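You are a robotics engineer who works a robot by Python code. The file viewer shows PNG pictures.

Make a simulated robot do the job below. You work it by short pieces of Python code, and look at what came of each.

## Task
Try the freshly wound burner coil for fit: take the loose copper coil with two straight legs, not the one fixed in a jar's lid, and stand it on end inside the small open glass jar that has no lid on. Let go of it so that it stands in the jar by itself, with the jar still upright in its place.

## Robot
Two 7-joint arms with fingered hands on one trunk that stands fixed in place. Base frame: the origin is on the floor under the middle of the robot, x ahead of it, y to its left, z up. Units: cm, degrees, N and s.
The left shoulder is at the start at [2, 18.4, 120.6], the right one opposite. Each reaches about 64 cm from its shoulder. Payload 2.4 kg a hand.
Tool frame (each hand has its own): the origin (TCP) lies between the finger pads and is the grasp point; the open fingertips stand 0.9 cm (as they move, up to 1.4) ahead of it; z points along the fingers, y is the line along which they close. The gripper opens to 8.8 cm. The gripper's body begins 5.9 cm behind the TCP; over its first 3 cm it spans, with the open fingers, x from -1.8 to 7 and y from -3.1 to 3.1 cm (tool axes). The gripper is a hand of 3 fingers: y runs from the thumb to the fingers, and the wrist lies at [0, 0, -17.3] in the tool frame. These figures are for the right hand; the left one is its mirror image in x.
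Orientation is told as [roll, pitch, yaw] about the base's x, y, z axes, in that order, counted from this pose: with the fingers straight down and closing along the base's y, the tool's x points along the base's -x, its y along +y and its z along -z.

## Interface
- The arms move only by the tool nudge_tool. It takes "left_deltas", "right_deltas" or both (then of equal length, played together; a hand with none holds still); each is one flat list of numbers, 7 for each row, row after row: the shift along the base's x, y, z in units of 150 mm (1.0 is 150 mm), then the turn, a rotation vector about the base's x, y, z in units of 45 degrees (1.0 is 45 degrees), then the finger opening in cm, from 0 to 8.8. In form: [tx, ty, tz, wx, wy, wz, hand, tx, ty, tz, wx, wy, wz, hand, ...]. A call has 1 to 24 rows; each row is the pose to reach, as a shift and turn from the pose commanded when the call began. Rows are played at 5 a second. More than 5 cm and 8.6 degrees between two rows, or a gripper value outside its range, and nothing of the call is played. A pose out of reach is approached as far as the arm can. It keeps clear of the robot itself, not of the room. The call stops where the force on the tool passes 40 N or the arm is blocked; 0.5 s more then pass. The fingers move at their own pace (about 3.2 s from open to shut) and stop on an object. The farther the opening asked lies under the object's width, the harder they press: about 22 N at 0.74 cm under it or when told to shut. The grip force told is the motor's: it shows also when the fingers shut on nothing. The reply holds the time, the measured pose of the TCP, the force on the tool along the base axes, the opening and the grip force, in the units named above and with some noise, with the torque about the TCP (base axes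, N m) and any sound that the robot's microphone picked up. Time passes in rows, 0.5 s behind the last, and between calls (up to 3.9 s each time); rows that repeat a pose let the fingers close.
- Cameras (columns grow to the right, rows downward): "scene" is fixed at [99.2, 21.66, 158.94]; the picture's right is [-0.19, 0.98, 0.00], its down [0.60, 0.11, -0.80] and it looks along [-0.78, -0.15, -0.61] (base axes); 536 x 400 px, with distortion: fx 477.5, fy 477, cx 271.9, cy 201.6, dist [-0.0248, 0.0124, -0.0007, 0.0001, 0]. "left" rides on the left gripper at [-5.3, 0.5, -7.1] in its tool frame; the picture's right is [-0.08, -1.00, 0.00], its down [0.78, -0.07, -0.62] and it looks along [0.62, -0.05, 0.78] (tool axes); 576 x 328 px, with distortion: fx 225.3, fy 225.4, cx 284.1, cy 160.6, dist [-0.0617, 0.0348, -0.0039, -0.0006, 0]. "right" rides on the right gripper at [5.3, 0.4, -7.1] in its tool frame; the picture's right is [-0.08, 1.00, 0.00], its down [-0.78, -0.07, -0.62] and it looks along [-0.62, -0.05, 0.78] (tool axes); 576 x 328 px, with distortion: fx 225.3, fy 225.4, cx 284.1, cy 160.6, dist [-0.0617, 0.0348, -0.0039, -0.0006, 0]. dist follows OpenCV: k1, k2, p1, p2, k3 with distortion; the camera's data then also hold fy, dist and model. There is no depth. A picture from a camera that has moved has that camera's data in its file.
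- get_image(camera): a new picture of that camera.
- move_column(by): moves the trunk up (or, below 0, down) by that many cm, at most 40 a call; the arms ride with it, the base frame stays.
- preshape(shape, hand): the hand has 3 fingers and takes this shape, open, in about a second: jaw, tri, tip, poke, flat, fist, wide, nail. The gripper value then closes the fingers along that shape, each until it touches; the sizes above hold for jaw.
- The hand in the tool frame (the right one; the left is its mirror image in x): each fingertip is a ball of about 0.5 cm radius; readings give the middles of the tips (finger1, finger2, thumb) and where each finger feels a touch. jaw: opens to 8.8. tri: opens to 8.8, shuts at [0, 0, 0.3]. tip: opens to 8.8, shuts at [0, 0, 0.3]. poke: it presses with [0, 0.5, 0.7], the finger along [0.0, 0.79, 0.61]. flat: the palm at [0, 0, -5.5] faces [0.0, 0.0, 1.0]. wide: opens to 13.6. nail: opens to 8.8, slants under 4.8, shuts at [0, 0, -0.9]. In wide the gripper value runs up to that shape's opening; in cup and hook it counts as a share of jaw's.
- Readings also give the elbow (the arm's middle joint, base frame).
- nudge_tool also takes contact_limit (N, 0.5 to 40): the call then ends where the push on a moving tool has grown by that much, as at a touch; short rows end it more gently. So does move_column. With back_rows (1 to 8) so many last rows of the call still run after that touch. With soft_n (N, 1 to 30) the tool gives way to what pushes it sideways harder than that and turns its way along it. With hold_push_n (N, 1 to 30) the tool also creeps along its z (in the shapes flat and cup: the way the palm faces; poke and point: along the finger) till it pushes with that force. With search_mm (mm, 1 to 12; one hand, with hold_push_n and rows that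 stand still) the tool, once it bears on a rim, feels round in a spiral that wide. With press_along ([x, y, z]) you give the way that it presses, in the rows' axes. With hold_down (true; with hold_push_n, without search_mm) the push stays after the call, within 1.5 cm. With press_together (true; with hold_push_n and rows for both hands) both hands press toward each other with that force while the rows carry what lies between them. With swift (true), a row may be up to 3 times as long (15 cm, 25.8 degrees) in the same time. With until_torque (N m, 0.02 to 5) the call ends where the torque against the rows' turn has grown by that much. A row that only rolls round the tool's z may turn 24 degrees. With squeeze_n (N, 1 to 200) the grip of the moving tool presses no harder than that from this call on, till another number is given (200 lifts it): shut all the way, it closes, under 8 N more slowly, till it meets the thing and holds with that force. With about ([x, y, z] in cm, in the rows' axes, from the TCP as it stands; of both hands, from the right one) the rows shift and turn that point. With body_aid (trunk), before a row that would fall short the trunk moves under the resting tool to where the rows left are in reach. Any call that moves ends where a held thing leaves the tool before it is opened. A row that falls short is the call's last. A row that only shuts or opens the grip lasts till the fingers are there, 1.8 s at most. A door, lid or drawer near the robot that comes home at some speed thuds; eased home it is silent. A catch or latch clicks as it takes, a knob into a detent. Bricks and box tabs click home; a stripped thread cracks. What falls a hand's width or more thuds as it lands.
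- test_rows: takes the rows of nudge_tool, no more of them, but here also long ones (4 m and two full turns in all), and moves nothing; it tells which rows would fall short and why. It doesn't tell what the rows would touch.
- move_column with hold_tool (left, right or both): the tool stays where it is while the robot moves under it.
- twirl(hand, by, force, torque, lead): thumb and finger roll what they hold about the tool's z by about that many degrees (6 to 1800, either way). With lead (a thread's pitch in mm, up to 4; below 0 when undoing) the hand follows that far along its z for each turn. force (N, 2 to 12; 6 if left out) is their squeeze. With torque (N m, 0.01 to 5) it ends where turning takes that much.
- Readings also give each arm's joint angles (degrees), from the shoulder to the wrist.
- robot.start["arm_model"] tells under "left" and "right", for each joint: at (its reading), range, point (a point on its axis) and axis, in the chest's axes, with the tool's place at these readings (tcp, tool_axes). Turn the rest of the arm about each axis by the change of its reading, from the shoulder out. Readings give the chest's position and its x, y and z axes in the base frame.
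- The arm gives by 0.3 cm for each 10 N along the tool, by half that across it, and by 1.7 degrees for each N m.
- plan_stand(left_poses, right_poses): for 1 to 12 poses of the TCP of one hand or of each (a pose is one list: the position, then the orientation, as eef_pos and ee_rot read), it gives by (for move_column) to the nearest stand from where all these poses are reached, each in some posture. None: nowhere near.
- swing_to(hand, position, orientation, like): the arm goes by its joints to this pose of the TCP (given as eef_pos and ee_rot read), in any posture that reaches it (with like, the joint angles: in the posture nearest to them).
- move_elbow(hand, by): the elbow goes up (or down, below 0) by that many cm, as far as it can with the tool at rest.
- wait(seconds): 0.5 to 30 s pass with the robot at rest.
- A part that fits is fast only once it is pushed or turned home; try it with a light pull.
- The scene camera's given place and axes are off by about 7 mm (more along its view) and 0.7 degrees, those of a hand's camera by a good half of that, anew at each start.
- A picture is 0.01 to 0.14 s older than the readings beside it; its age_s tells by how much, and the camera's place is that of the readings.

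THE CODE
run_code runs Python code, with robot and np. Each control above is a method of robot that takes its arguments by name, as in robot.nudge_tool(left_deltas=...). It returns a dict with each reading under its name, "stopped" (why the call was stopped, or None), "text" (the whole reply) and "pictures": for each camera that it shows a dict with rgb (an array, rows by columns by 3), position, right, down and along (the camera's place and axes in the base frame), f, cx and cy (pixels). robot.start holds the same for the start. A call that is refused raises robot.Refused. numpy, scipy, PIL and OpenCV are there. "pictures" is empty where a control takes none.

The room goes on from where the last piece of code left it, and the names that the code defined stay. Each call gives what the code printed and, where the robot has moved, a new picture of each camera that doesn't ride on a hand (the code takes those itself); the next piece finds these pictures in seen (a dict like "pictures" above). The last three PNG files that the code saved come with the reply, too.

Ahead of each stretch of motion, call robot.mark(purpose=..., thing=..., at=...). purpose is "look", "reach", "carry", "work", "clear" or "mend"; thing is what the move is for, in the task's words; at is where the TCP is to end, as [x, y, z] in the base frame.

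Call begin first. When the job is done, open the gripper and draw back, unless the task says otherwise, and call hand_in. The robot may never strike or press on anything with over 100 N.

Request:
begin()

```text
The code runs in /workdir/runs/start0.
time: 0.0
left_eef_pos: [33.0, 23.74, 135.24]
left_ee_rot: [0.0, 0.1, 0.1]
left_contact_force: [-0.7, -0.1, -1.1]
left_wrist_torque: [0.03, 0.0, -0.01]
left_width: 8.77
left_grip_force: 0.1
left_shape: jaw
left_fingertips: [[-0.82, 4.87, 0.29], [0.75, 4.92, 0.31], [-0.06, -4.99, 0.34]]
left_joint angles: [155.2, -0.3, -20.5, 42.8, 9.5, -113.6, 75.2]
left_elbow: [14.21, 19.17, 141.32]
right_eef_pos: [31.41, -8.73, 126.82]
right_ee_rot: [0.0, 0.0, 0.0]
right_contact_force: [-0.1, 0.3, 0.0]
right_wrist_torque: [-0.02, 0.03, -0.03]
right_width: 8.81
right_grip_force: 0.1
right_shape: jaw
right_fingertips: [[0.84, 4.84, 0.4], [-0.83, 4.89, 0.37], [-0.06, -4.92, 0.32]]
right_joint angles: [159.6, 7.7, 35.9, 78.9, -17.8, -88.6, -57.1]
right_elbow: [12.42, -20.2, 142.28]
trunk travel left (down, up): [-41.9, 41.1]
chest position: [-0.03, -0.01, 120.59]
chest axes: [[1.0, 0.0, -0.0002], [0.0, 1.0, 0.0], [0.0002, 0.0, 1.0]]
at 0 s; pictures: scene
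```

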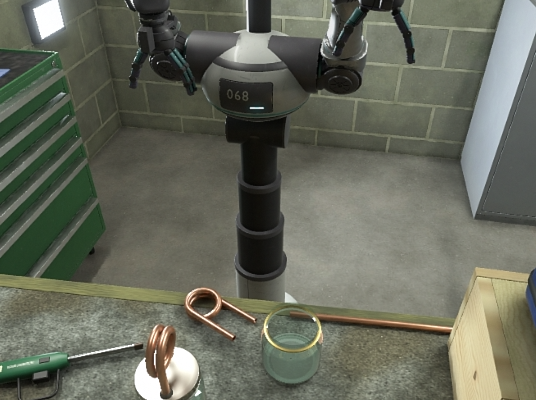

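```python
from PIL import Image
import cv2
print(robot.start.keys())
print(robot.start['arm_model'])
P={}
for c in ['scene','left','right']:
    r=robot.get_image(camera=c)
    p=r['pictures'][c]; P[c]=p
    print(c,{k:v for k,v in p.items() if k!='rgb'})
    im=Image.fromarray(p['rgb'])
    if c=='scene':
        im.crop((110,260,360,400)).resize((1500,840),Image.LANCZOS).save('scene.png')
    else:
        im.resize((1440,820),Image.LANCZOS).save(c+'.png')
```

```text
dict_keys(['stopped', 'text', 'time', 'left_eef_pos', 'left_ee_rot', 'left_contact_force', 'left_wrist_torque', 'left_width', 'left_grip_force', 'left_shape', 'left_fingertips', 'left_joint angles', 'left_elbow', 'right_eef_pos', 'right_ee_rot', 'right_contact_force', 'right_wrist_torque', 'right_width', 'right_grip_force', 'right_shape', 'right_fingertips', 'right_joint angles', 'right_elbow', 'trunk travel left (down, up)', 'chest position', 'chest axes', 'pictures', 'arm_model'])
{'left': {'at': [155.2, -0.31, -20.48, 42.83, 9.5, -113.56, 75.22], 'range': [[-66.0, 170.0], [-23.0, 147.0], [-147.0, 147.0], [2.0, 144.0], [-164.0, 164.0], [-115.0, 115.0], [-172.0, 172.0]], 'point': [[1.97, 12.31, 0.02], [1.97, 18.43, 0.02], [4.98, 18.39, 6.54], [14.23, 19.21, 20.71], [19.61, 20.18, 25.91], [32.91, 23.7, 31.91], [32.91, 23.7, 26.41]], 'axis': [[0.0, -1.0, 0.0], [-0.9079, 0.0, 0.4193], [-0.4193, 0.0055, -0.9078], [-0.3155, 0.9368, 0.1513], [-0.8862, -0.2338, -0.3999], [0.2551, -0.9669, 0.0], [-0.0002, -0.0001, 1.0]], 'slides': [False, False, False, False, False, False, False], 'tcp': [32.91, 23.7, 14.6], 'tool_axes': [[-1.0, 0.0, -0.0002], [0.0, 1.0, 0.0001], [0.0002, 0.0001, -1.0]]}, 'right': {'at': [159.63, 7.75, 35.91, 78.89, -17.83, -88.58, -57.06], 'range': [[-66.0, 170.0], [-23.0, 147.0], [-147.0, 147.0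], [2.0, 144.0], [-164.0, 164.0], [-115.0, 115.0], [-172.0, 172.0]], 'point': [[1.97, -12.32, 0.02], [1.97, -18.44, 0.02], [4.45, -19.4, 6.69], [12.28, -20.14, 21.7], [18.69, -16.93, 24.02], [31.28, -8.76, 23.65], [31.28, -8.76, 18.15]], 'axis': [[0.0, -1.0, 0.0], [0.9375, 0.0, -0.3479], [0.3447, -0.1349, 0.929], [-0.5118, 0.8026, 0.3065], [0.8386, 0.5442, -0.0247], [0.5444, -0.8388, -0.0004], [-0.0001, 0.0005, -1.0]], 'slides': [False, False, False, False, False, False, False], 'tcp': [31.28, -8.75, 6.34], 'tool_axes': [[-1.0, -0.0008, 0.0001], [-0.0008, 1.0, 0.0005], [-0.0001, 0.0005, -1.0]]}}
scene {'position': array([ 99.2 ,  21.66, 158.94]), 'right': array([-0.1885,  0.9821,  0.    ]), 'down': array([ 0.5955,  0.1143, -0.7952]), 'along': array([-0.7809, -0.1499, -0.6063]), 'f': 477.5, 'cx': 271.9, 'cy': 201.6, 'fy': 477.0, 'dist': array([-0.0248,  0.0124, -0.0007,  0.0001,  0.    ]), 'model': 'radial', 'age_s': 0.088}
left {'position': array([ 38.26,  24.14, 142.4 ]), 'right': array([ 8.450e-02, -9.964e-01, -1.000e-04]), 'down': array([-0.781 , -0.0663,  0.621 ]), 'along': array([-0.6187, -0.0523, -0.7838]), 'f': 225.3, 'cx': 284.1, 'cy': 160.6, 'fy': 225.4, 'dist': array([-0.0617,  0.0348, -0.0039, -0.0006,  0.    ]), 'model': 'radial', 'age_s': 0.024}
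right {'position': array([ 26.03,  -8.33, 134.06]), 'right': array([0.0836, 0.9965, 0.0013]), 'down': array([ 0.7809, -0.0663,  0.6211]), 'along': array([ 0.6191, -0.051 , -0.7837]), 'f': 225.3, 'cx': 284.1, 'cy': 160.6, 'fy': 225.4, 'dist': array([-0.0617,  0.0348, -0.0039, -0.0006,  0.    ]), 'model': 'radial', 'age_s': 0.043}
at 0 s; pictures: scene.png, left.png, right.png
```

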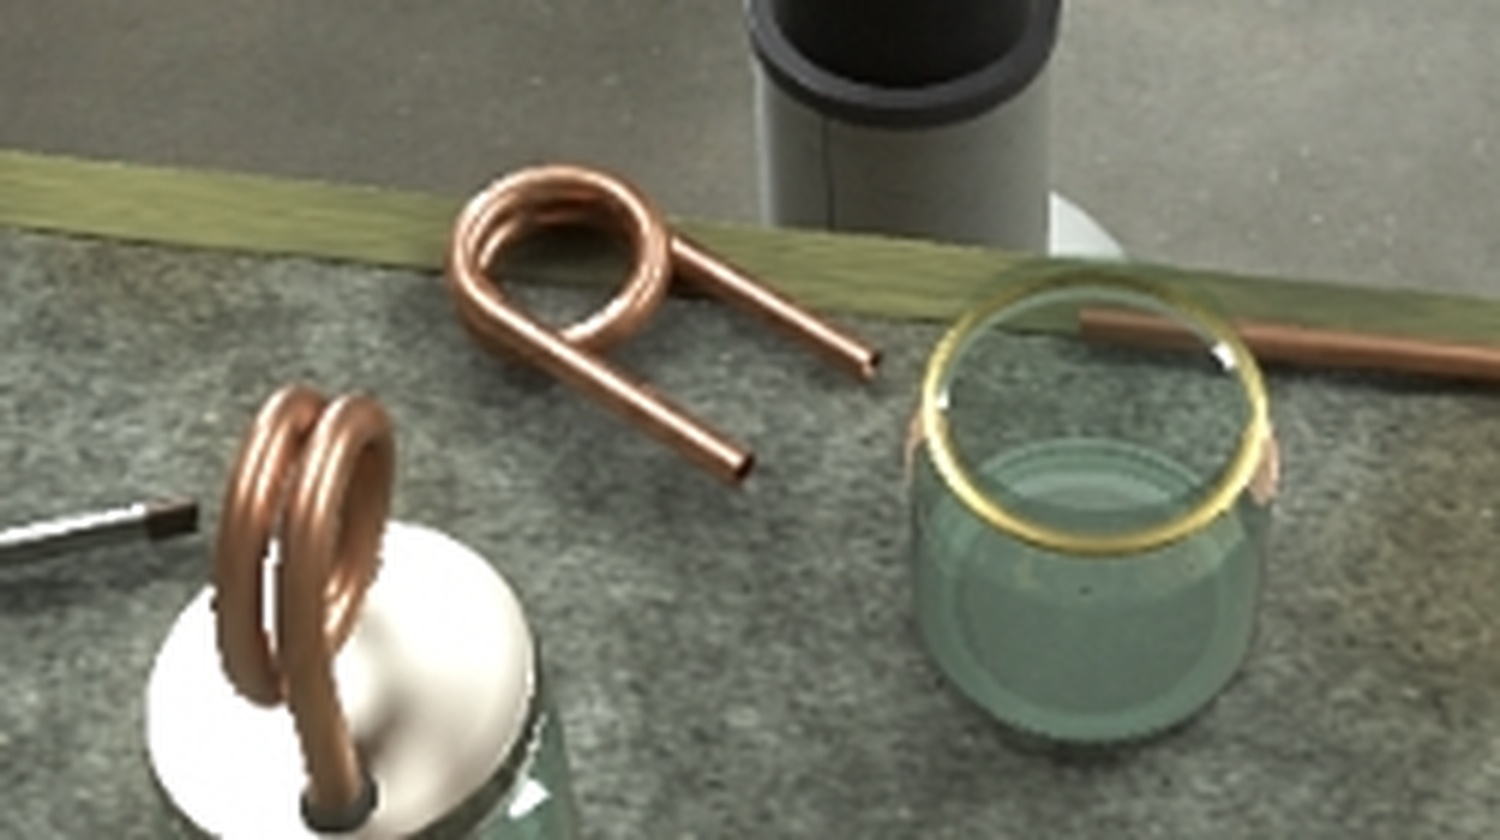

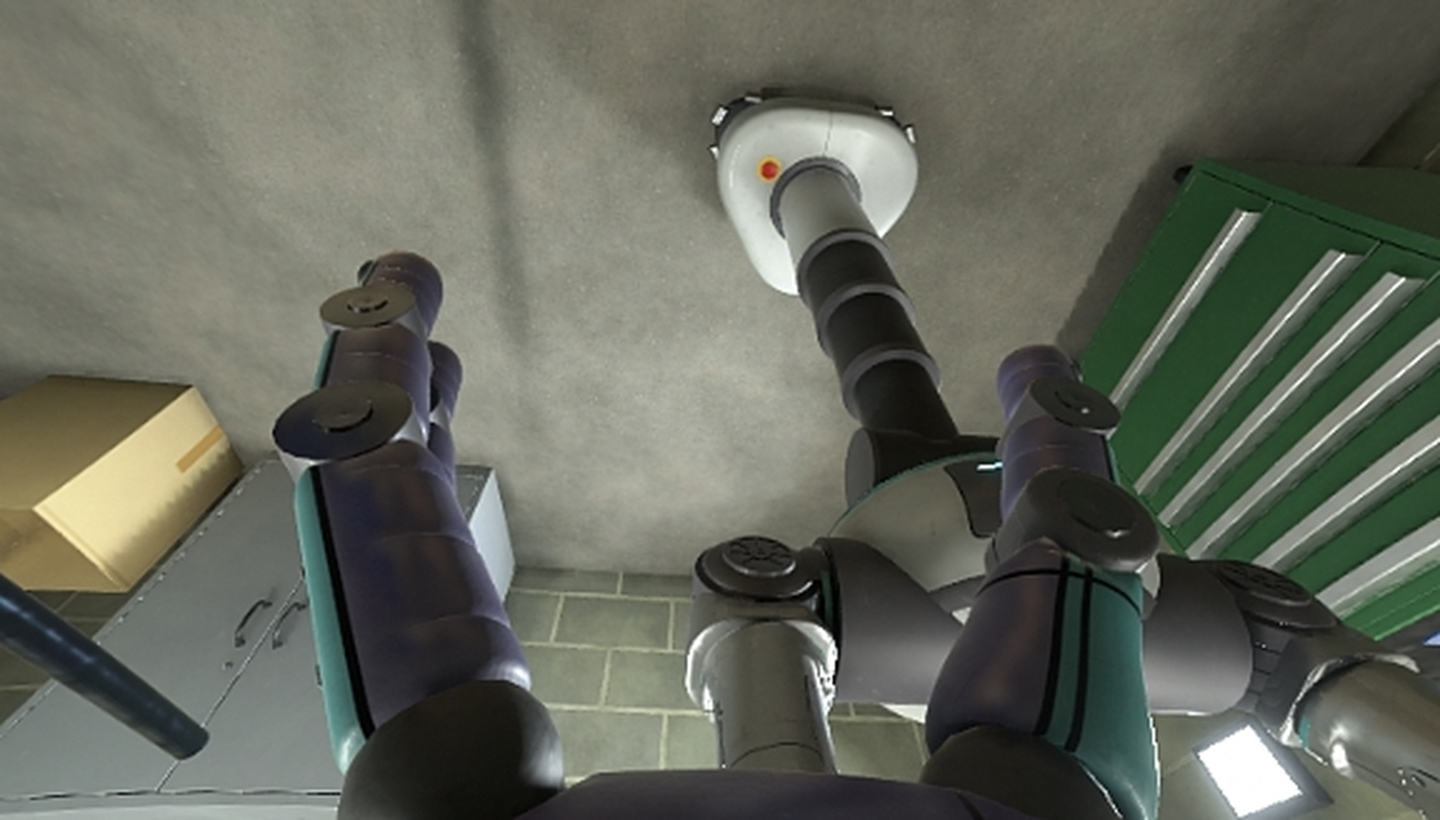

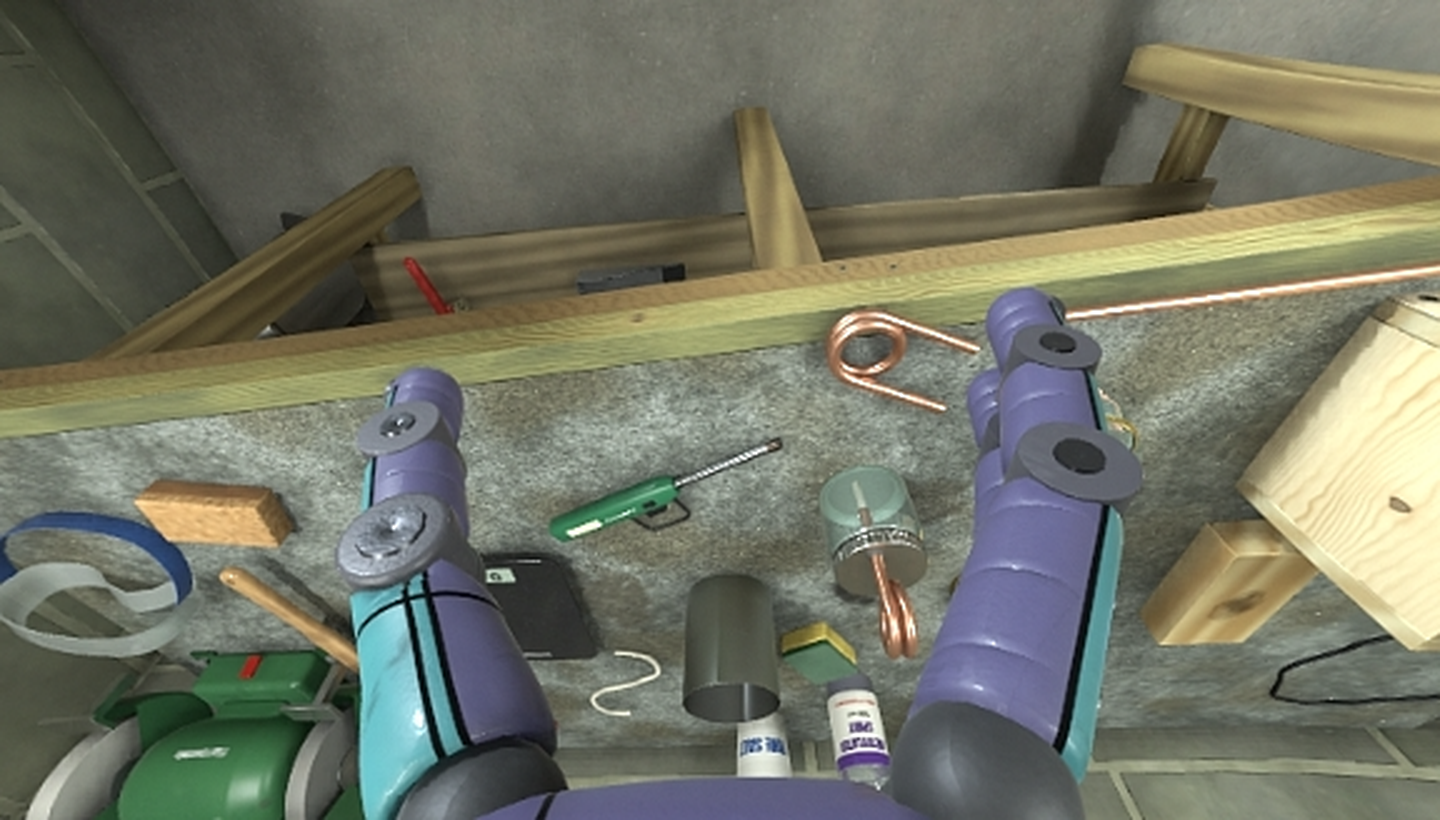

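```python
def avgimg(c,n=8):
    ims=[];ps=[]
    for i in range(n):
        p=robot.get_image(camera=c)['pictures'][c]; ims.append(p['rgb'].astype(float)); ps.append(p)
    q=dict(p); q['rgb']=np.mean(ims,0).round().astype(np.uint8)
    for k in ['position','right','down','along']:
        q[k]=np.mean([x[k] for x in ps],0)
    return q
def K(p): return np.array([[p['f'],0,p['cx']],[0,p['fy'],p['cy']],[0,0,1]])
def Rc(p):
    M=np.array([p['right'],p['down'],p['along']]); U,_,Vt=np.linalg.svd(M); return U@Vt
def ray(p,uv):
    n=cv2.undistortPoints(np.array([[uv]],float),K(p),np.array(p['dist'],float))[0,0]
    d=Rc(p).T@np.array([n[0],n[1],1]); return np.array(p['position'],float),d/np.linalg.norm(d)
def proj(p,X):
    X=np.atleast_2d(X).astype(float)
    Xc=(X-p['position'])@Rc(p).T
    uv,_=cv2.projectPoints(Xc,np.zeros(3),np.zeros(3),K(p),np.array(p['dist'],float)); return uv[:,0]
def onz(p,uv,z):
    o,d=ray(p,uv); return o+d*(z-o[2])/d[2]
def tri(obs):
    A=np.zeros((3,3));b=np.zeros(3);rs=[]
    for p,uv in obs:
        o,d=ray(p,uv);M=np.eye(3)-np.outer(d,d);A+=M;b+=M@o;rs.append((o,M))
    X=np.linalg.solve(A,b); return X,[float(np.linalg.norm(M@(X-o))) for o,M in rs]
from PIL import ImageDraw
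def zoom(p,box,s,name,pts=None,grid=10,lines=None):
    im=Image.fromarray(p['rgb']).crop(box).resize(((box[2]-box[0])*s,(box[3]-box[1])*s),Image.BICUBIC)
    d=ImageDraw.Draw(im)
    f=lambda u,v:((u-box[0]+.5)*s,(v-box[1]+.5)*s)
    if grid:
        for u in range((box[0]//grid+1)*grid,box[2],grid):
            x=f(u,0)[0]; d.line([x,0,x,10],fill='yellow'); d.text((x+2,10),str(u),fill='yellow')
        for v in range((box[1]//grid+1)*grid,box[3],grid):
            y=f(0,v)[1]; d.line([0,y,10,y],fill='yellow'); d.text((12,y-5),str(v),fill='yellow')
    if pts is not None:
        for u,v in pts:
            x,y=f(u,v); d.ellipse([x-2,y-2,x+2,y+2],fill='cyan')
    if lines is not None:
        for L in lines: d.line([f(u,v) for u,v in L],fill='cyan')
    im.save(name)
S0=avgimg('scene');R0=avgimg('right')
zoom(S0,(170,275,335,395),9,'scene.png')
zoom(R0,(300,105,465,205),9,'right.png')
print(robot.get_image(camera='scene')['text'])
```

```text
taken
at 0 s; pictures: scene.png, right.png
```

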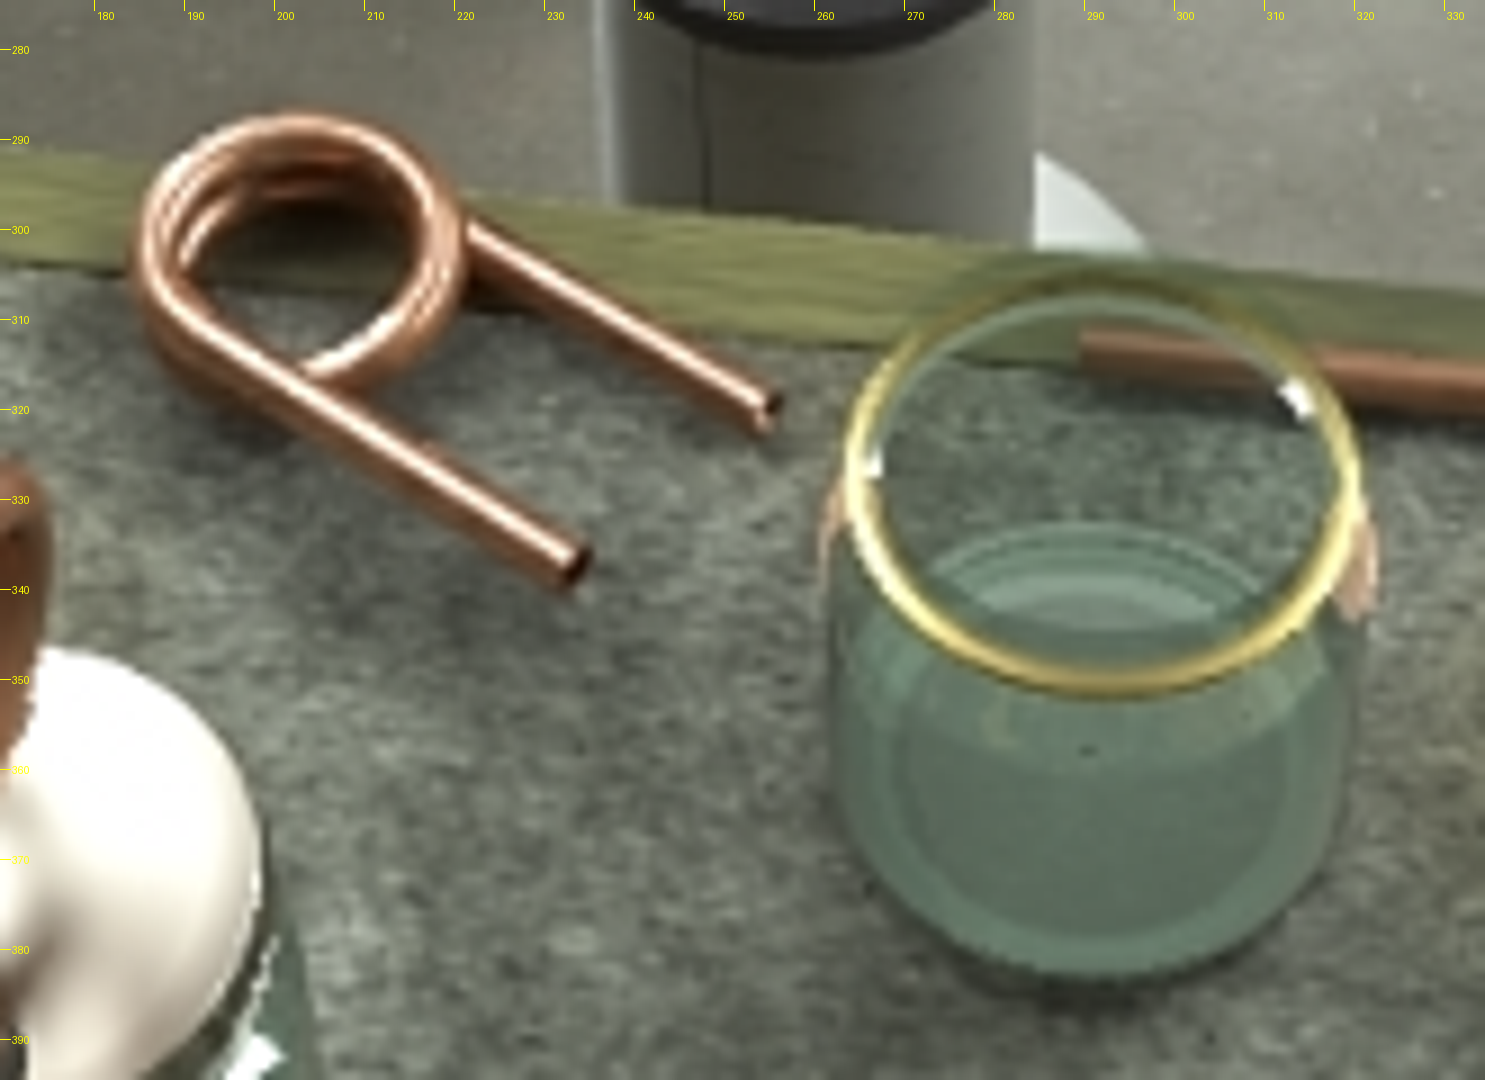

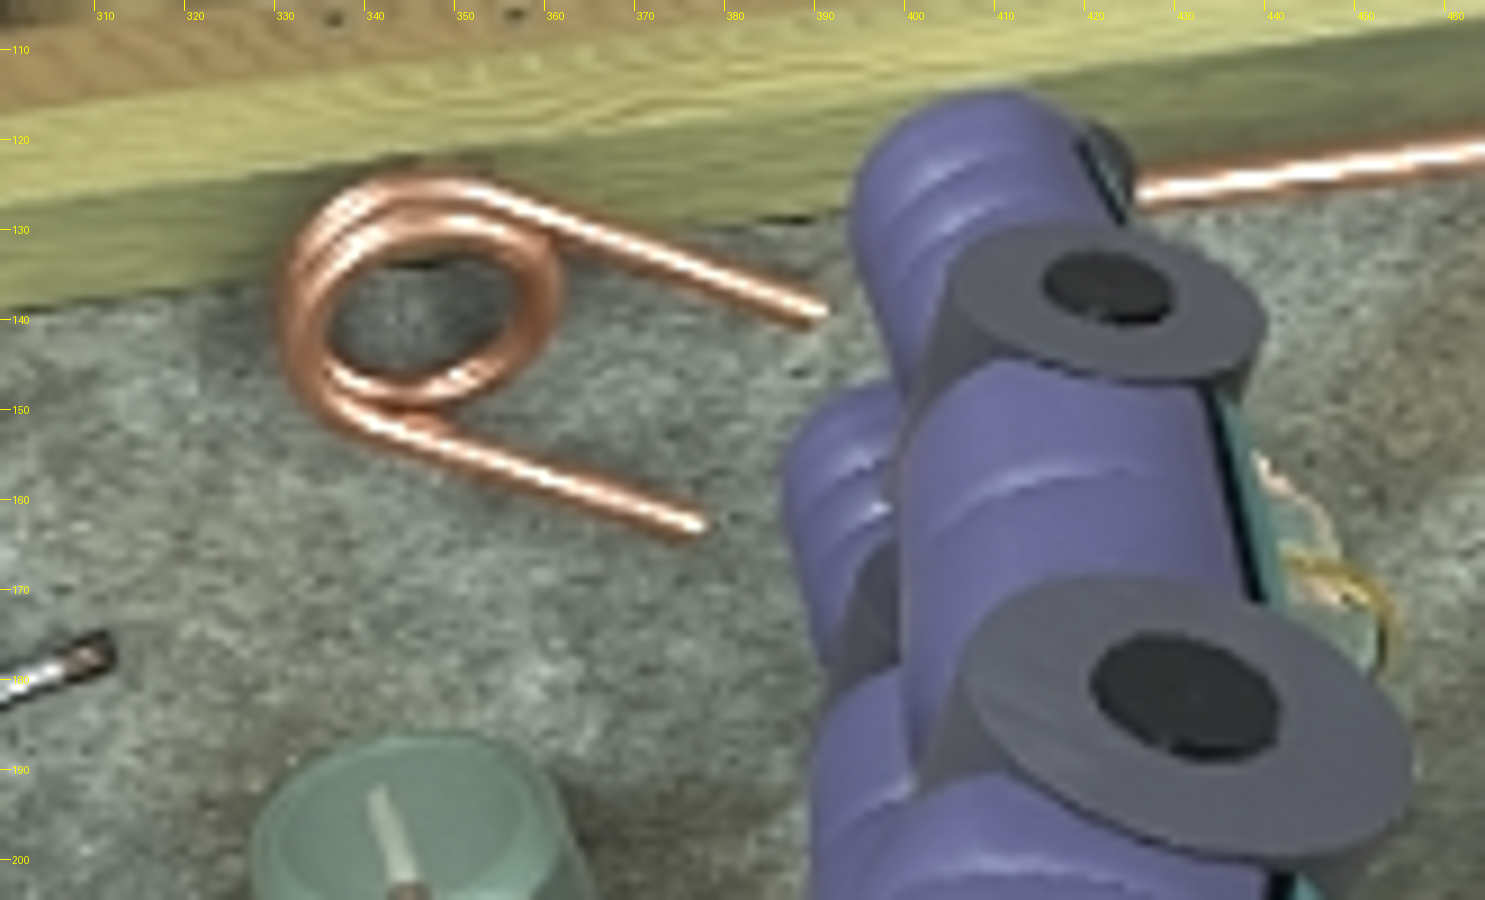

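```python
np.set_printoptions(precision=2,suppress=True,linewidth=150)
for n,a,b in [('leg near robot',(255,320.3),(390.5,139.8)),('leg far',(233.5,337.7),(377.2,163.2)),('ring top c',(202.5,302),(346,139.5)),('lighter',(142,346),(312,176.5))]:
    print(n,tri([(S0,a),(R0,b)]))
for z in [96,97,98,99]:
    print(z,'edge',onz(S0,(180,304),z),onz(S0,(250,311.5),z),onz(R0,(310,138),z),onz(R0,(390,128.5),z), 'outer',onz(S0,(180,291.5),z),onz(R0,(310,126),z),onz(R0,(310,115.5),z))
    print('  jar bottom',onz(S0,(290.5,383),z),onz(S0,(290.5,358),z),onz(S0,(262,358),z),onz(S0,(319,358),z))
for z in [102,103,104,105,106]:
    print(z,'rim',onz(S0,(292,350.5),z),onz(S0,(292,306),z),onz(S0,(264.5,328),z),onz(S0,(319.5,328),z), onz(R0,(453.5,175),z))
```

```text
leg near robot (array([51.46, 10.03, 97.76]), [0.29378286207969345, 0.29378286207968674])
leg far (array([56.2 ,  7.84, 98.94]), [0.34917168345786653, 0.34917168345786465])
ring top c (array([50.13,  1.04, 98.62]), [0.357609676558329, 0.35760967655831977])
lighter (array([59.69, -5.43, 97.96]), [0.4674649392514554, 0.4674649392514574])
96 edge [49.3  -3.82 96.  ] [48.62  8.22 96.  ] [50.8  -5.16 96.  ] [49.9  10.57 96.  ] outer [46.61 -4.77 96.  ] [48.06 -5.13 96.  ] [45.83 -5.1  96.  ]
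  jar bottom [60.41 16.97 96.  ] [56.24 16.3  96.  ] [57.06 12.03 96.  ] [55.43 20.56 96.  ]
97 edge [50.09 -3.42 97.  ] [49.42  8.44 97.  ] [50.15 -5.25 97.  ] [49.28 10.07 97.  ] outer [47.45 -4.35 97.  ] [47.48 -5.21 97.  ] [45.31 -5.18 97.  ]
  jar bottom [61.02 17.04 97.  ] [56.92 16.38 97.  ] [57.73 12.19 97.  ] [56.12 20.58 97.  ]
98 edge [50.89 -3.01 98.  ] [50.22  8.65 98.  ] [49.49 -5.33 98.  ] [48.65  9.58 98.  ] outer [48.29 -3.93 98.  ] [46.9 -5.3 98. ] [44.79 -5.27 98.  ]
  jar bottom [61.64 17.12 98.  ] [57.6  16.47 98.  ] [58.4  12.34 98.  ] [56.82 20.6  98.  ]
99 edge [51.68 -2.61 99.  ] [51.03  8.86 99.  ] [48.84 -5.41 99.  ] [48.02  9.08 99.  ] outer [49.12 -3.51 99.  ] [46.33 -5.38 99.  ] [44.27 -5.35 99.  ]
  jar bottom [62.26 17.19 99.  ] [58.29 16.55 99.  ] [59.07 12.49 99.  ] [57.51 20.62 99.  ]
102 rim [ 59.09  16.82 102.  ] [ 51.18  15.57 102.  ] [ 56.03  12.27 102.  ] [ 54.52  20.17 102.  ] [ 57.93  22.59 102.  ]
103 rim [ 59.8   16.91 103.  ] [ 52.03  15.68 103.  ] [ 56.79  12.44 103.  ] [ 55.3   20.19 103.  ] [ 56.93  21.62 103.  ]
104 rim [ 60.5   16.99 104.  ] [ 52.87  15.79 104.  ] [ 57.54  12.6  104.  ] [ 56.09  20.22 104.  ] [ 55.94  20.66 104.  ]
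105 rim [ 61.21  17.08 105.  ] [ 53.71  15.89 105.  ] [ 58.3   12.77 105.  ] [ 56.87  20.25 105.  ] [ 54.94  19.7  105.  ]
106 rim [ 61.91  17.16 106.  ] [ 54.56  16.   106.  ] [ 59.06  12.93 106.  ] [ 57.66  20.27 106.  ] [ 53.95  18.73 106.  ]
at 0 s; pictures: none, as the robot has not moved
```

```python
from scipy.spatial.transform import Rotation as Rot, Slerp
RB=np.diag([-1.,1,-1])
def R_of(e): return Rot.from_euler('xyz',e,degrees=True).as_matrix()@RB
def e_of(R): return Rot.from_matrix(R@RB.T).as_euler('xyz',degrees=True)
def rv(ax,a): ax=np.array(ax,float); return Rot.from_rotvec(ax/np.linalg.norm(ax)*np.radians(a)).as_matrix()
Z=np.array([0,0,1.])
def az(a): return np.array([np.cos(np.radians(a)),np.sin(np.radians(a)),0])
def rows(p0,R0_,poses):
    out=[];prev=np.zeros(3)
    for p,R,w in poses:
        v=Rot.from_matrix(R@R0_.T).as_rotvec()
        n=np.linalg.norm(v)
        if n>1e-6:
            alt=v-v/n*2*np.pi
            if np.linalg.norm(alt-prev)<np.linalg.norm(v-prev): v=alt
        prev=v
        out+=list((np.array(p)-p0)/15)+list(np.degrees(v)/45)+[w]
    return [float(x) for x in out]
st=robot.start
pL=np.array(st['left_eef_pos']);RL=R_of(st['left_ee_rot'])
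def Rgrasp(yaw,th): return rv(Z,yaw)@rv([0,1,0],th)@RB
Rg=Rgrasp(-206,27);print(Rg)
pg=np.array([48.95,-1.3,98.0])
ppre=pg-Rg[:,2]*6
poses=[]
for s in np.linspace(0,1,11)[1:]:
    poses.append((pL+(ppre-pL)*s,Rgrasp(-206*s,27*s**2),8.8-6*s))
poses.append((pg,Rg,2.8))
poses.append((pg+Z*5,Rg,0))
d=az(64);c=az(-26)
for h in [-30,-10,10,30]:
    Rf=rv(np.cross(Z,d),90)@Rg
    a=np.degrees(np.arctan2(Rf[1,2],Rf[0,2]))
    Rf=rv(Z,h-a)@Rf
    print(h,'turn',np.degrees(Rot.from_matrix(Rf@Rg.T).magnitude()))
    sl=Slerp([0,1],Rot.from_matrix([Rg,Rf]))
    pf=np.array([56.5,16.3,117.5])
    ps=poses+[(pg+Z*5+(pf-pg-Z*5)*s,sl(s).as_matrix(),0) for s in np.linspace(0,1,9)[1:]]+[(pf-Z*9,Rf,0)]
    print(robot.test_rows(left_deltas=rows(pL,RL,ps))['text'])
```

```text
[[ 0.8  -0.44  0.41]
 [-0.39 -0.9  -0.2 ]
 [ 0.45  0.   -0.89]]
-30 turn 104.0330151710571
every row is in reach
left fingertips at the last pose, as now bent (base frame): [[56.3, 15.4, 113.3], [57.1, 16.8, 113.3], [56.7, 16.1, 103.4]]
-10 turn 113.86578172044365
every row is in reach
left fingertips at the last pose, as now bent (base frame): [[56.6, 15.4, 113.3], [56.9, 17.0, 113.3], [56.7, 16.2, 103.4]]
10 turn 125.32524971821674
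every row is in reach
left fingertips at the last pose, as now bent (base frame): [[56.9, 15.5, 113.3], [56.6, 17.1, 113.3], [56.7, 16.3, 103.4]]
30 turn 137.93667341228343
every row is in reach
left fingertips at the last pose, as now bent (base frame): [[57.1, 15.7, 113.3], [56.3, 17.1, 113.3], [56.7, 16.4, 103.4]]
at 0 s; pictures: scene
```

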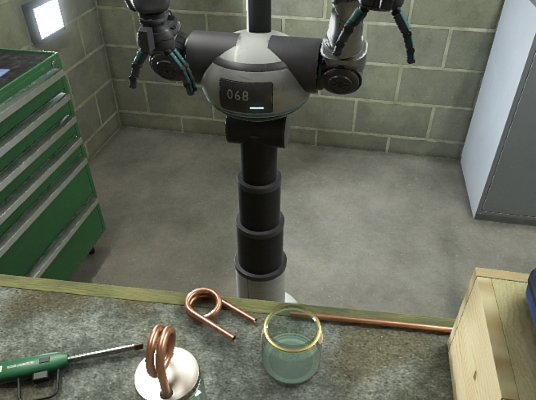

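```python
def Rway(yaw,th,head=-26): return rv(np.cross(az(head),Z),th)@rv(Z,yaw)@RB
print(Rway(-206,27))
p1=pL+(ppre-pL)*0.72
N=22
poses=[]
for i in range(1,N+1):
    s=i/N
    poses.append((pL+(p1-pL)*s,Rway(-174*s,25*s),8.8-3.8*s))
rr=rows(pL,RL,poses)
t=robot.test_rows(left_deltas=rr)['text'];print(t)
if t.startswith('every row'):
    robot.mark(purpose='reach',thing='loose copper coil',at=[float(x) for x in pg])
    r=robot.nudge_tool(left_deltas=rr);print(r['text'])
    cp,cR=poses[-1][0],poses[-1][1]
    L1=avgimg('left');S1=avgimg('scene');r1=r
    Image.fromarray(L1['rgb']).resize((1440,820),Image.LANCZOS).save('left.png')
```

```text
[[ 0.8  -0.44  0.41]
 [-0.39 -0.9  -0.2 ]
 [ 0.45 -0.   -0.89]]
every row is in reach
left fingertips at the last pose, as now bent (base frame): [[42.3, 1.6, 112.8], [43.8, 1.8, 113.3], [42.5, 11.3, 110.8]]
time: 5.2
left_eef_pos: [42.67, 6.58, 112.23]
left_ee_rot: [14.0, 20.9, -171.6]
left_contact_force: [0.5, 0.2, -1.3]
left_wrist_torque: [0.03, -0.01, 0.03]
left_width: 4.94
left_grip_force: 0.0
left_shape: jaw
left_fingertips: [[-0.63, 2.95, 0.37], [0.82, 3.06, 0.4], [0.01, -3.08, 0.27]]
left_joint angles: [141.6, 5.5, 26.5, 91.2, -28.4, -32.6, -49.1]
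left_elbow: [18.61, 19.69, 138.06]
right_eef_pos: [31.45, -8.73, 126.79]
right_ee_rot: [0.0, 0.1, 0.0]
right_contact_force: [0.2, -0.7, 0.1]
right_wrist_torque: [0.01, -0.02, -0.01]
right_width: 8.81
right_grip_force: 0.1
right_shape: jaw
right_fingertips: [[0.84, 4.84, 0.4], [-0.83, 4.89, 0.37], [-0.06, -4.92, 0.32]]
right_joint angles: [159.6, 7.7, 35.9, 78.9, -17.8, -88.5, -57.1]
right_elbow: [12.42, -20.2, 142.28]
left joints allow a turn about the tool's z of: [150.0, -270.0]
trunk travel left (down, up): [-41.9, 41.1]
chest position: [-0.02, -0.01, 120.59]
chest axes: [[1.0, 0.0, -0.0003], [0.0, 1.0, 0.0], [0.0003, 0.0, 1.0]]
at 5 s; pictures: scene, left.png
```

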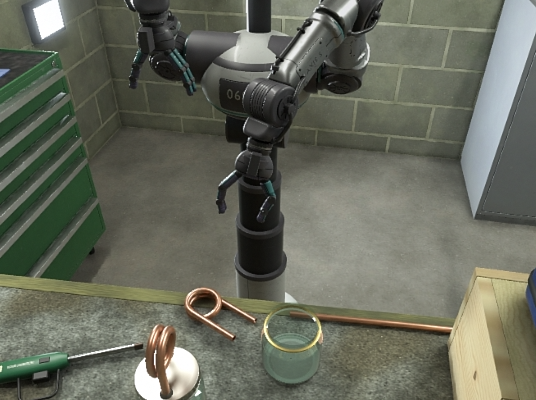

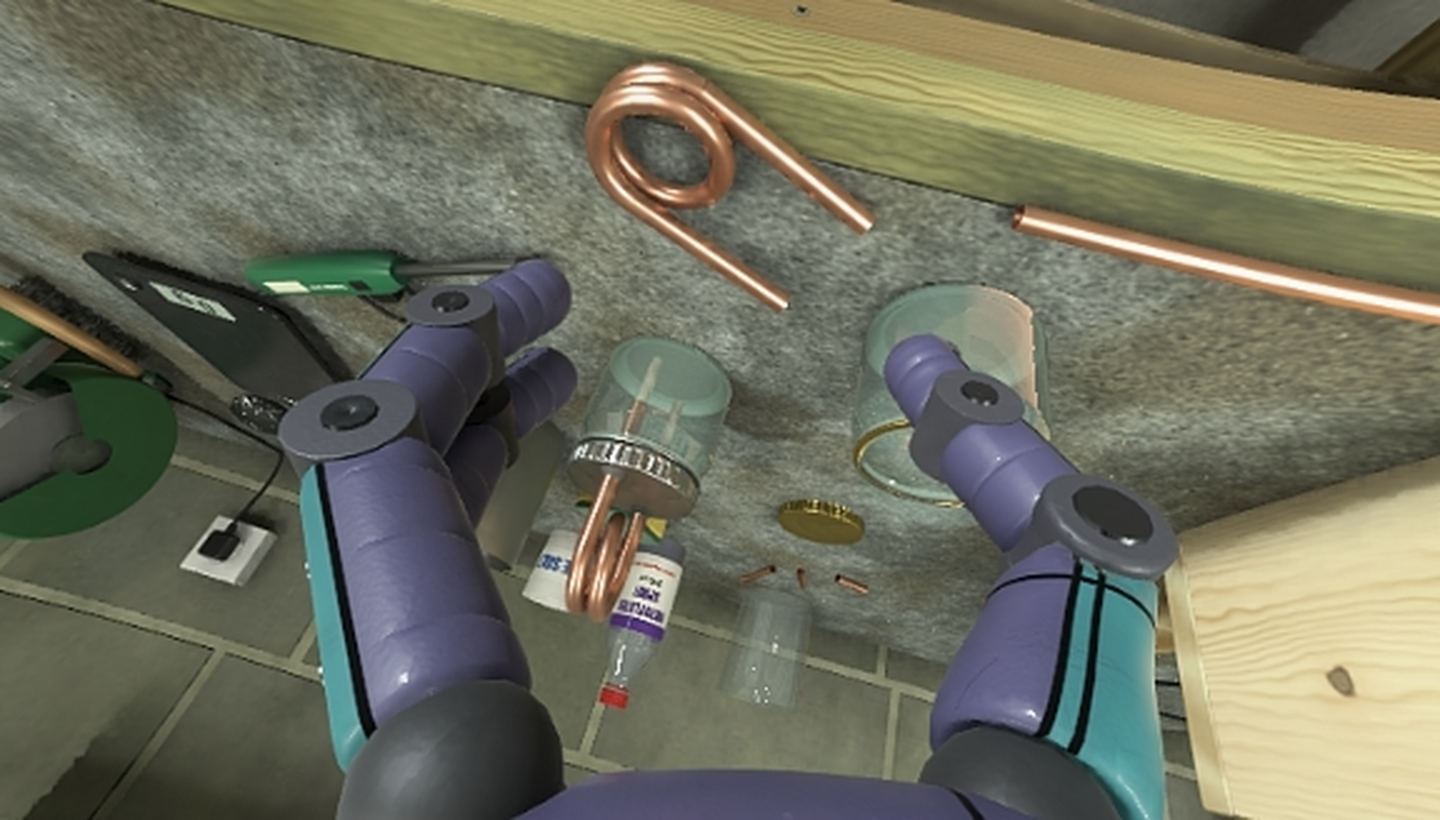

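```python
zoom(L1,(220,15,370,135),9,'a.png')
zoom(L1,(325,70,465,220),7,'b.png')
zoom(S1,(200,130,300,235),9,'c.png',pts=proj(S1,np.array(r1['left_eef_pos'])+np.array(r1['left_fingertips'])@R_of(r1['left_ee_rot']).T))
print(proj(L1,np.array(r1['left_eef_pos'])+np.array(r1['left_fingertips'])@R_of(r1['left_ee_rot']).T))
print({k:v for k,v in L1.items() if k!='rgb'})
```

```text
[[207.3  126.95]
 [209.1  155.71]
 [353.97 152.18]]
{'position': array([ 35.03,   6.92, 117.07]), 'right': array([-0.14,  0.96, -0.25]), 'down': array([0.48, 0.29, 0.83]), 'along': array([ 0.86, -0.01, -0.5 ]), 'f': 225.3, 'cx': 284.1, 'cy': 160.6, 'fy': 225.4, 'dist': array([-0.06,  0.03, -0.  , -0.  ,  0.  ]), 'model': 'radial', 'age_s': 0.037}
at 5 s; pictures: a.png, b.png, c.png
```

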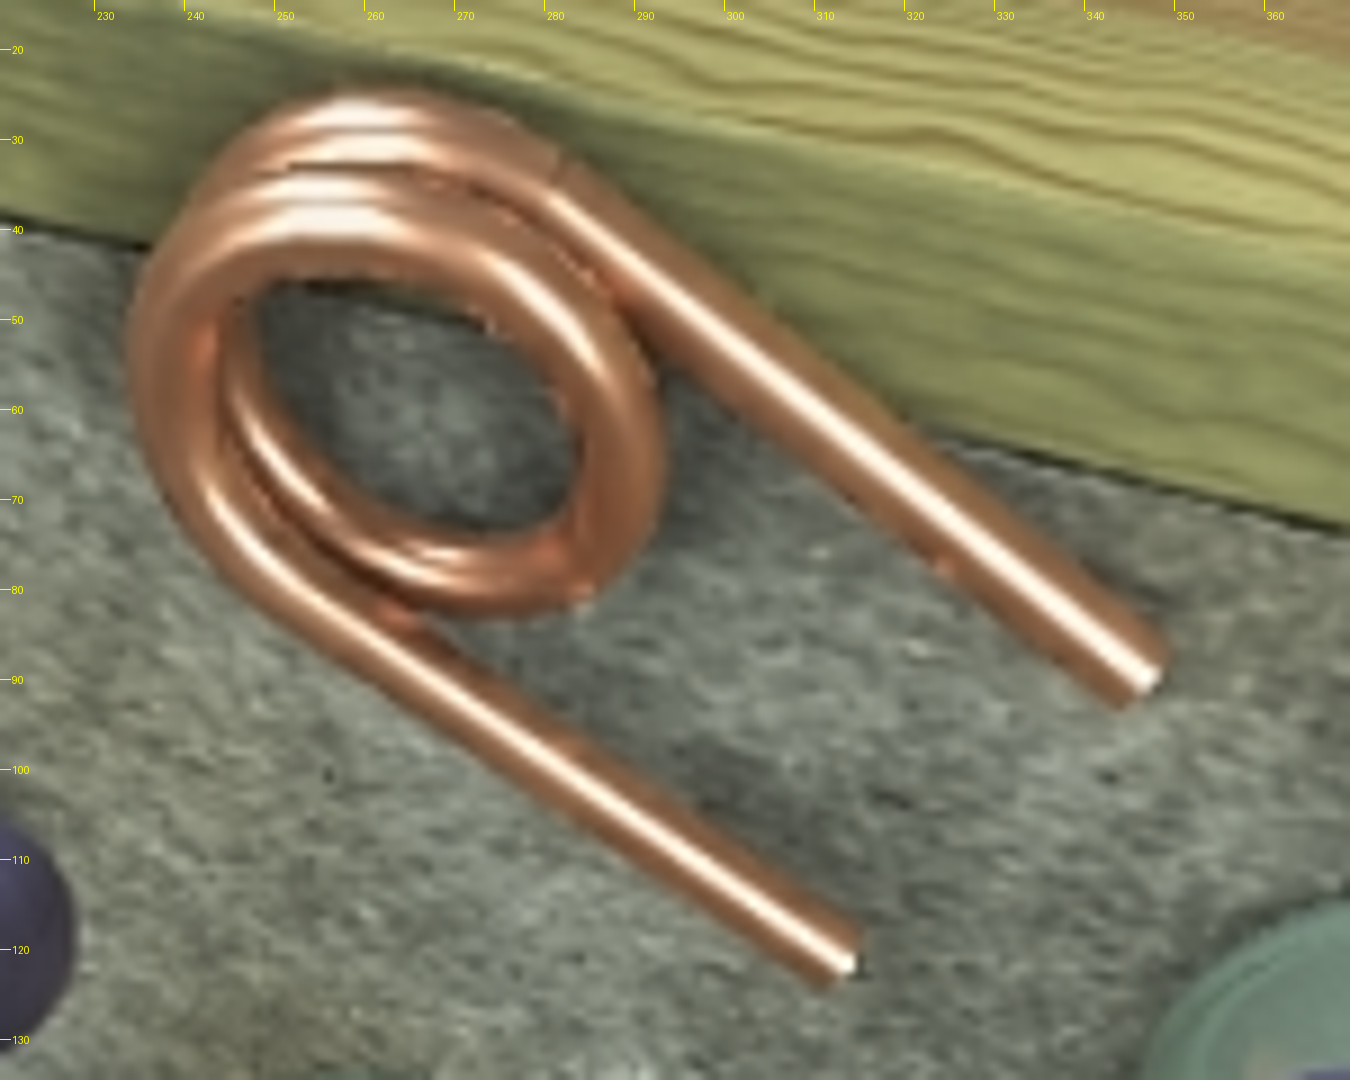

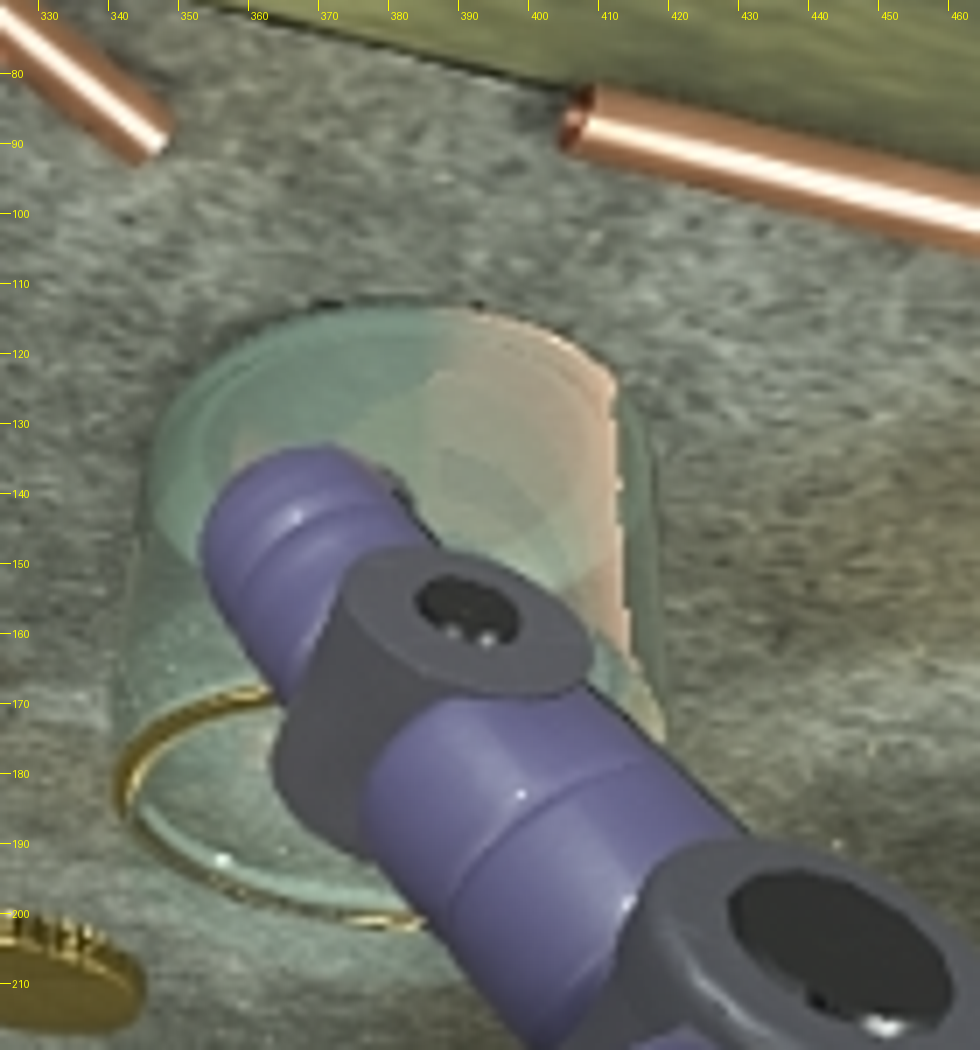

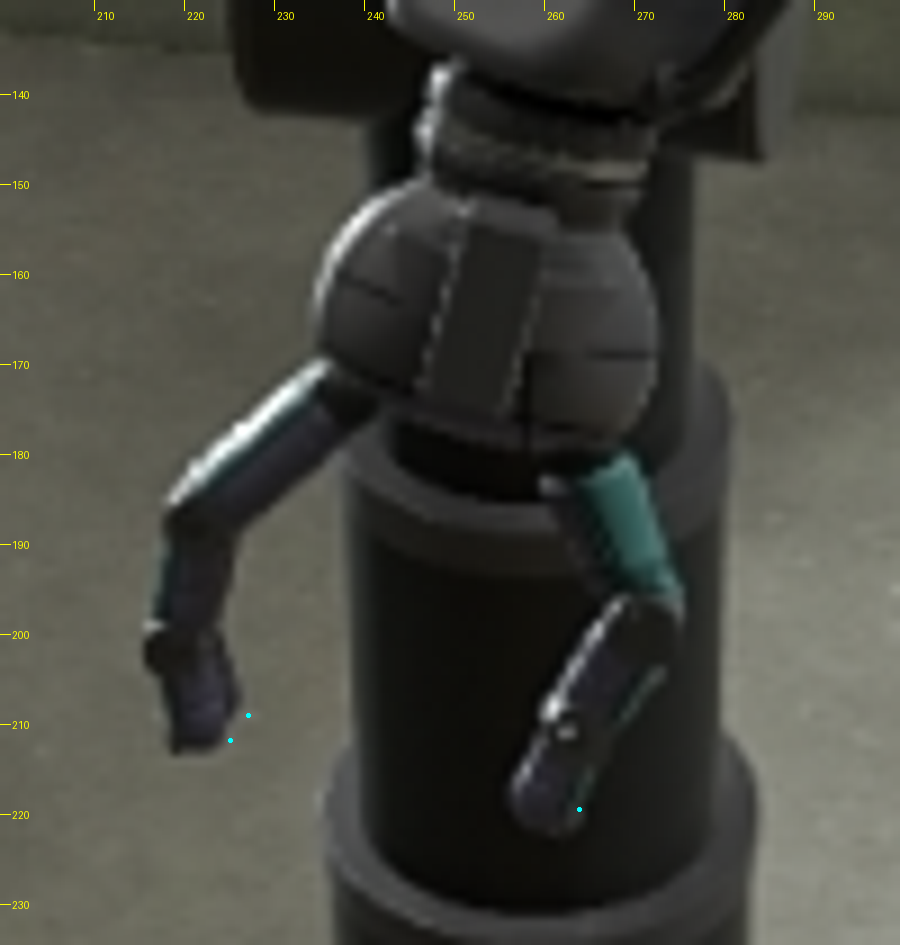

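```python
L0=P['left']
def montage(items,name,s=9):
    ims=[]
    for p,box in items:
        q=dict(p); q['rgb']=(255*(p['rgb']/255.)**0.75).astype(np.uint8)
        zoom(q,box,s,'/tmp/_t.bmp'); ims.append(Image.open('/tmp/_t.bmp').copy())
    w=max(i.width for i in ims);h=max(i.height for i in ims);n=3
    M=Image.new('RGB',(w*n,h*((len(ims)+n-1)//n)))
    for k,i in enumerate(ims): M.paste(i,((k%n)*w,(k//n)*h))
    M.save(name)
montage([(L0,(135,95,195,165)),(L1,(185,98,245,168)),(R0,(378,108,438,178)),(L0,(385,120,445,190)),(L1,(340,120,400,190)),(R0,(140,130,200,200))],'a.png',8)
montage([(S0,(115,50,165,105)),(S0,(165,55,215,110)),(S0,(315,25,365,80)),(S0,(385,25,435,80)),(S0,(120,325,170,380)),(S0,(275,295,325,350))],'b.png',9)
```

```text
at 5 s; pictures: a.png, b.png
```

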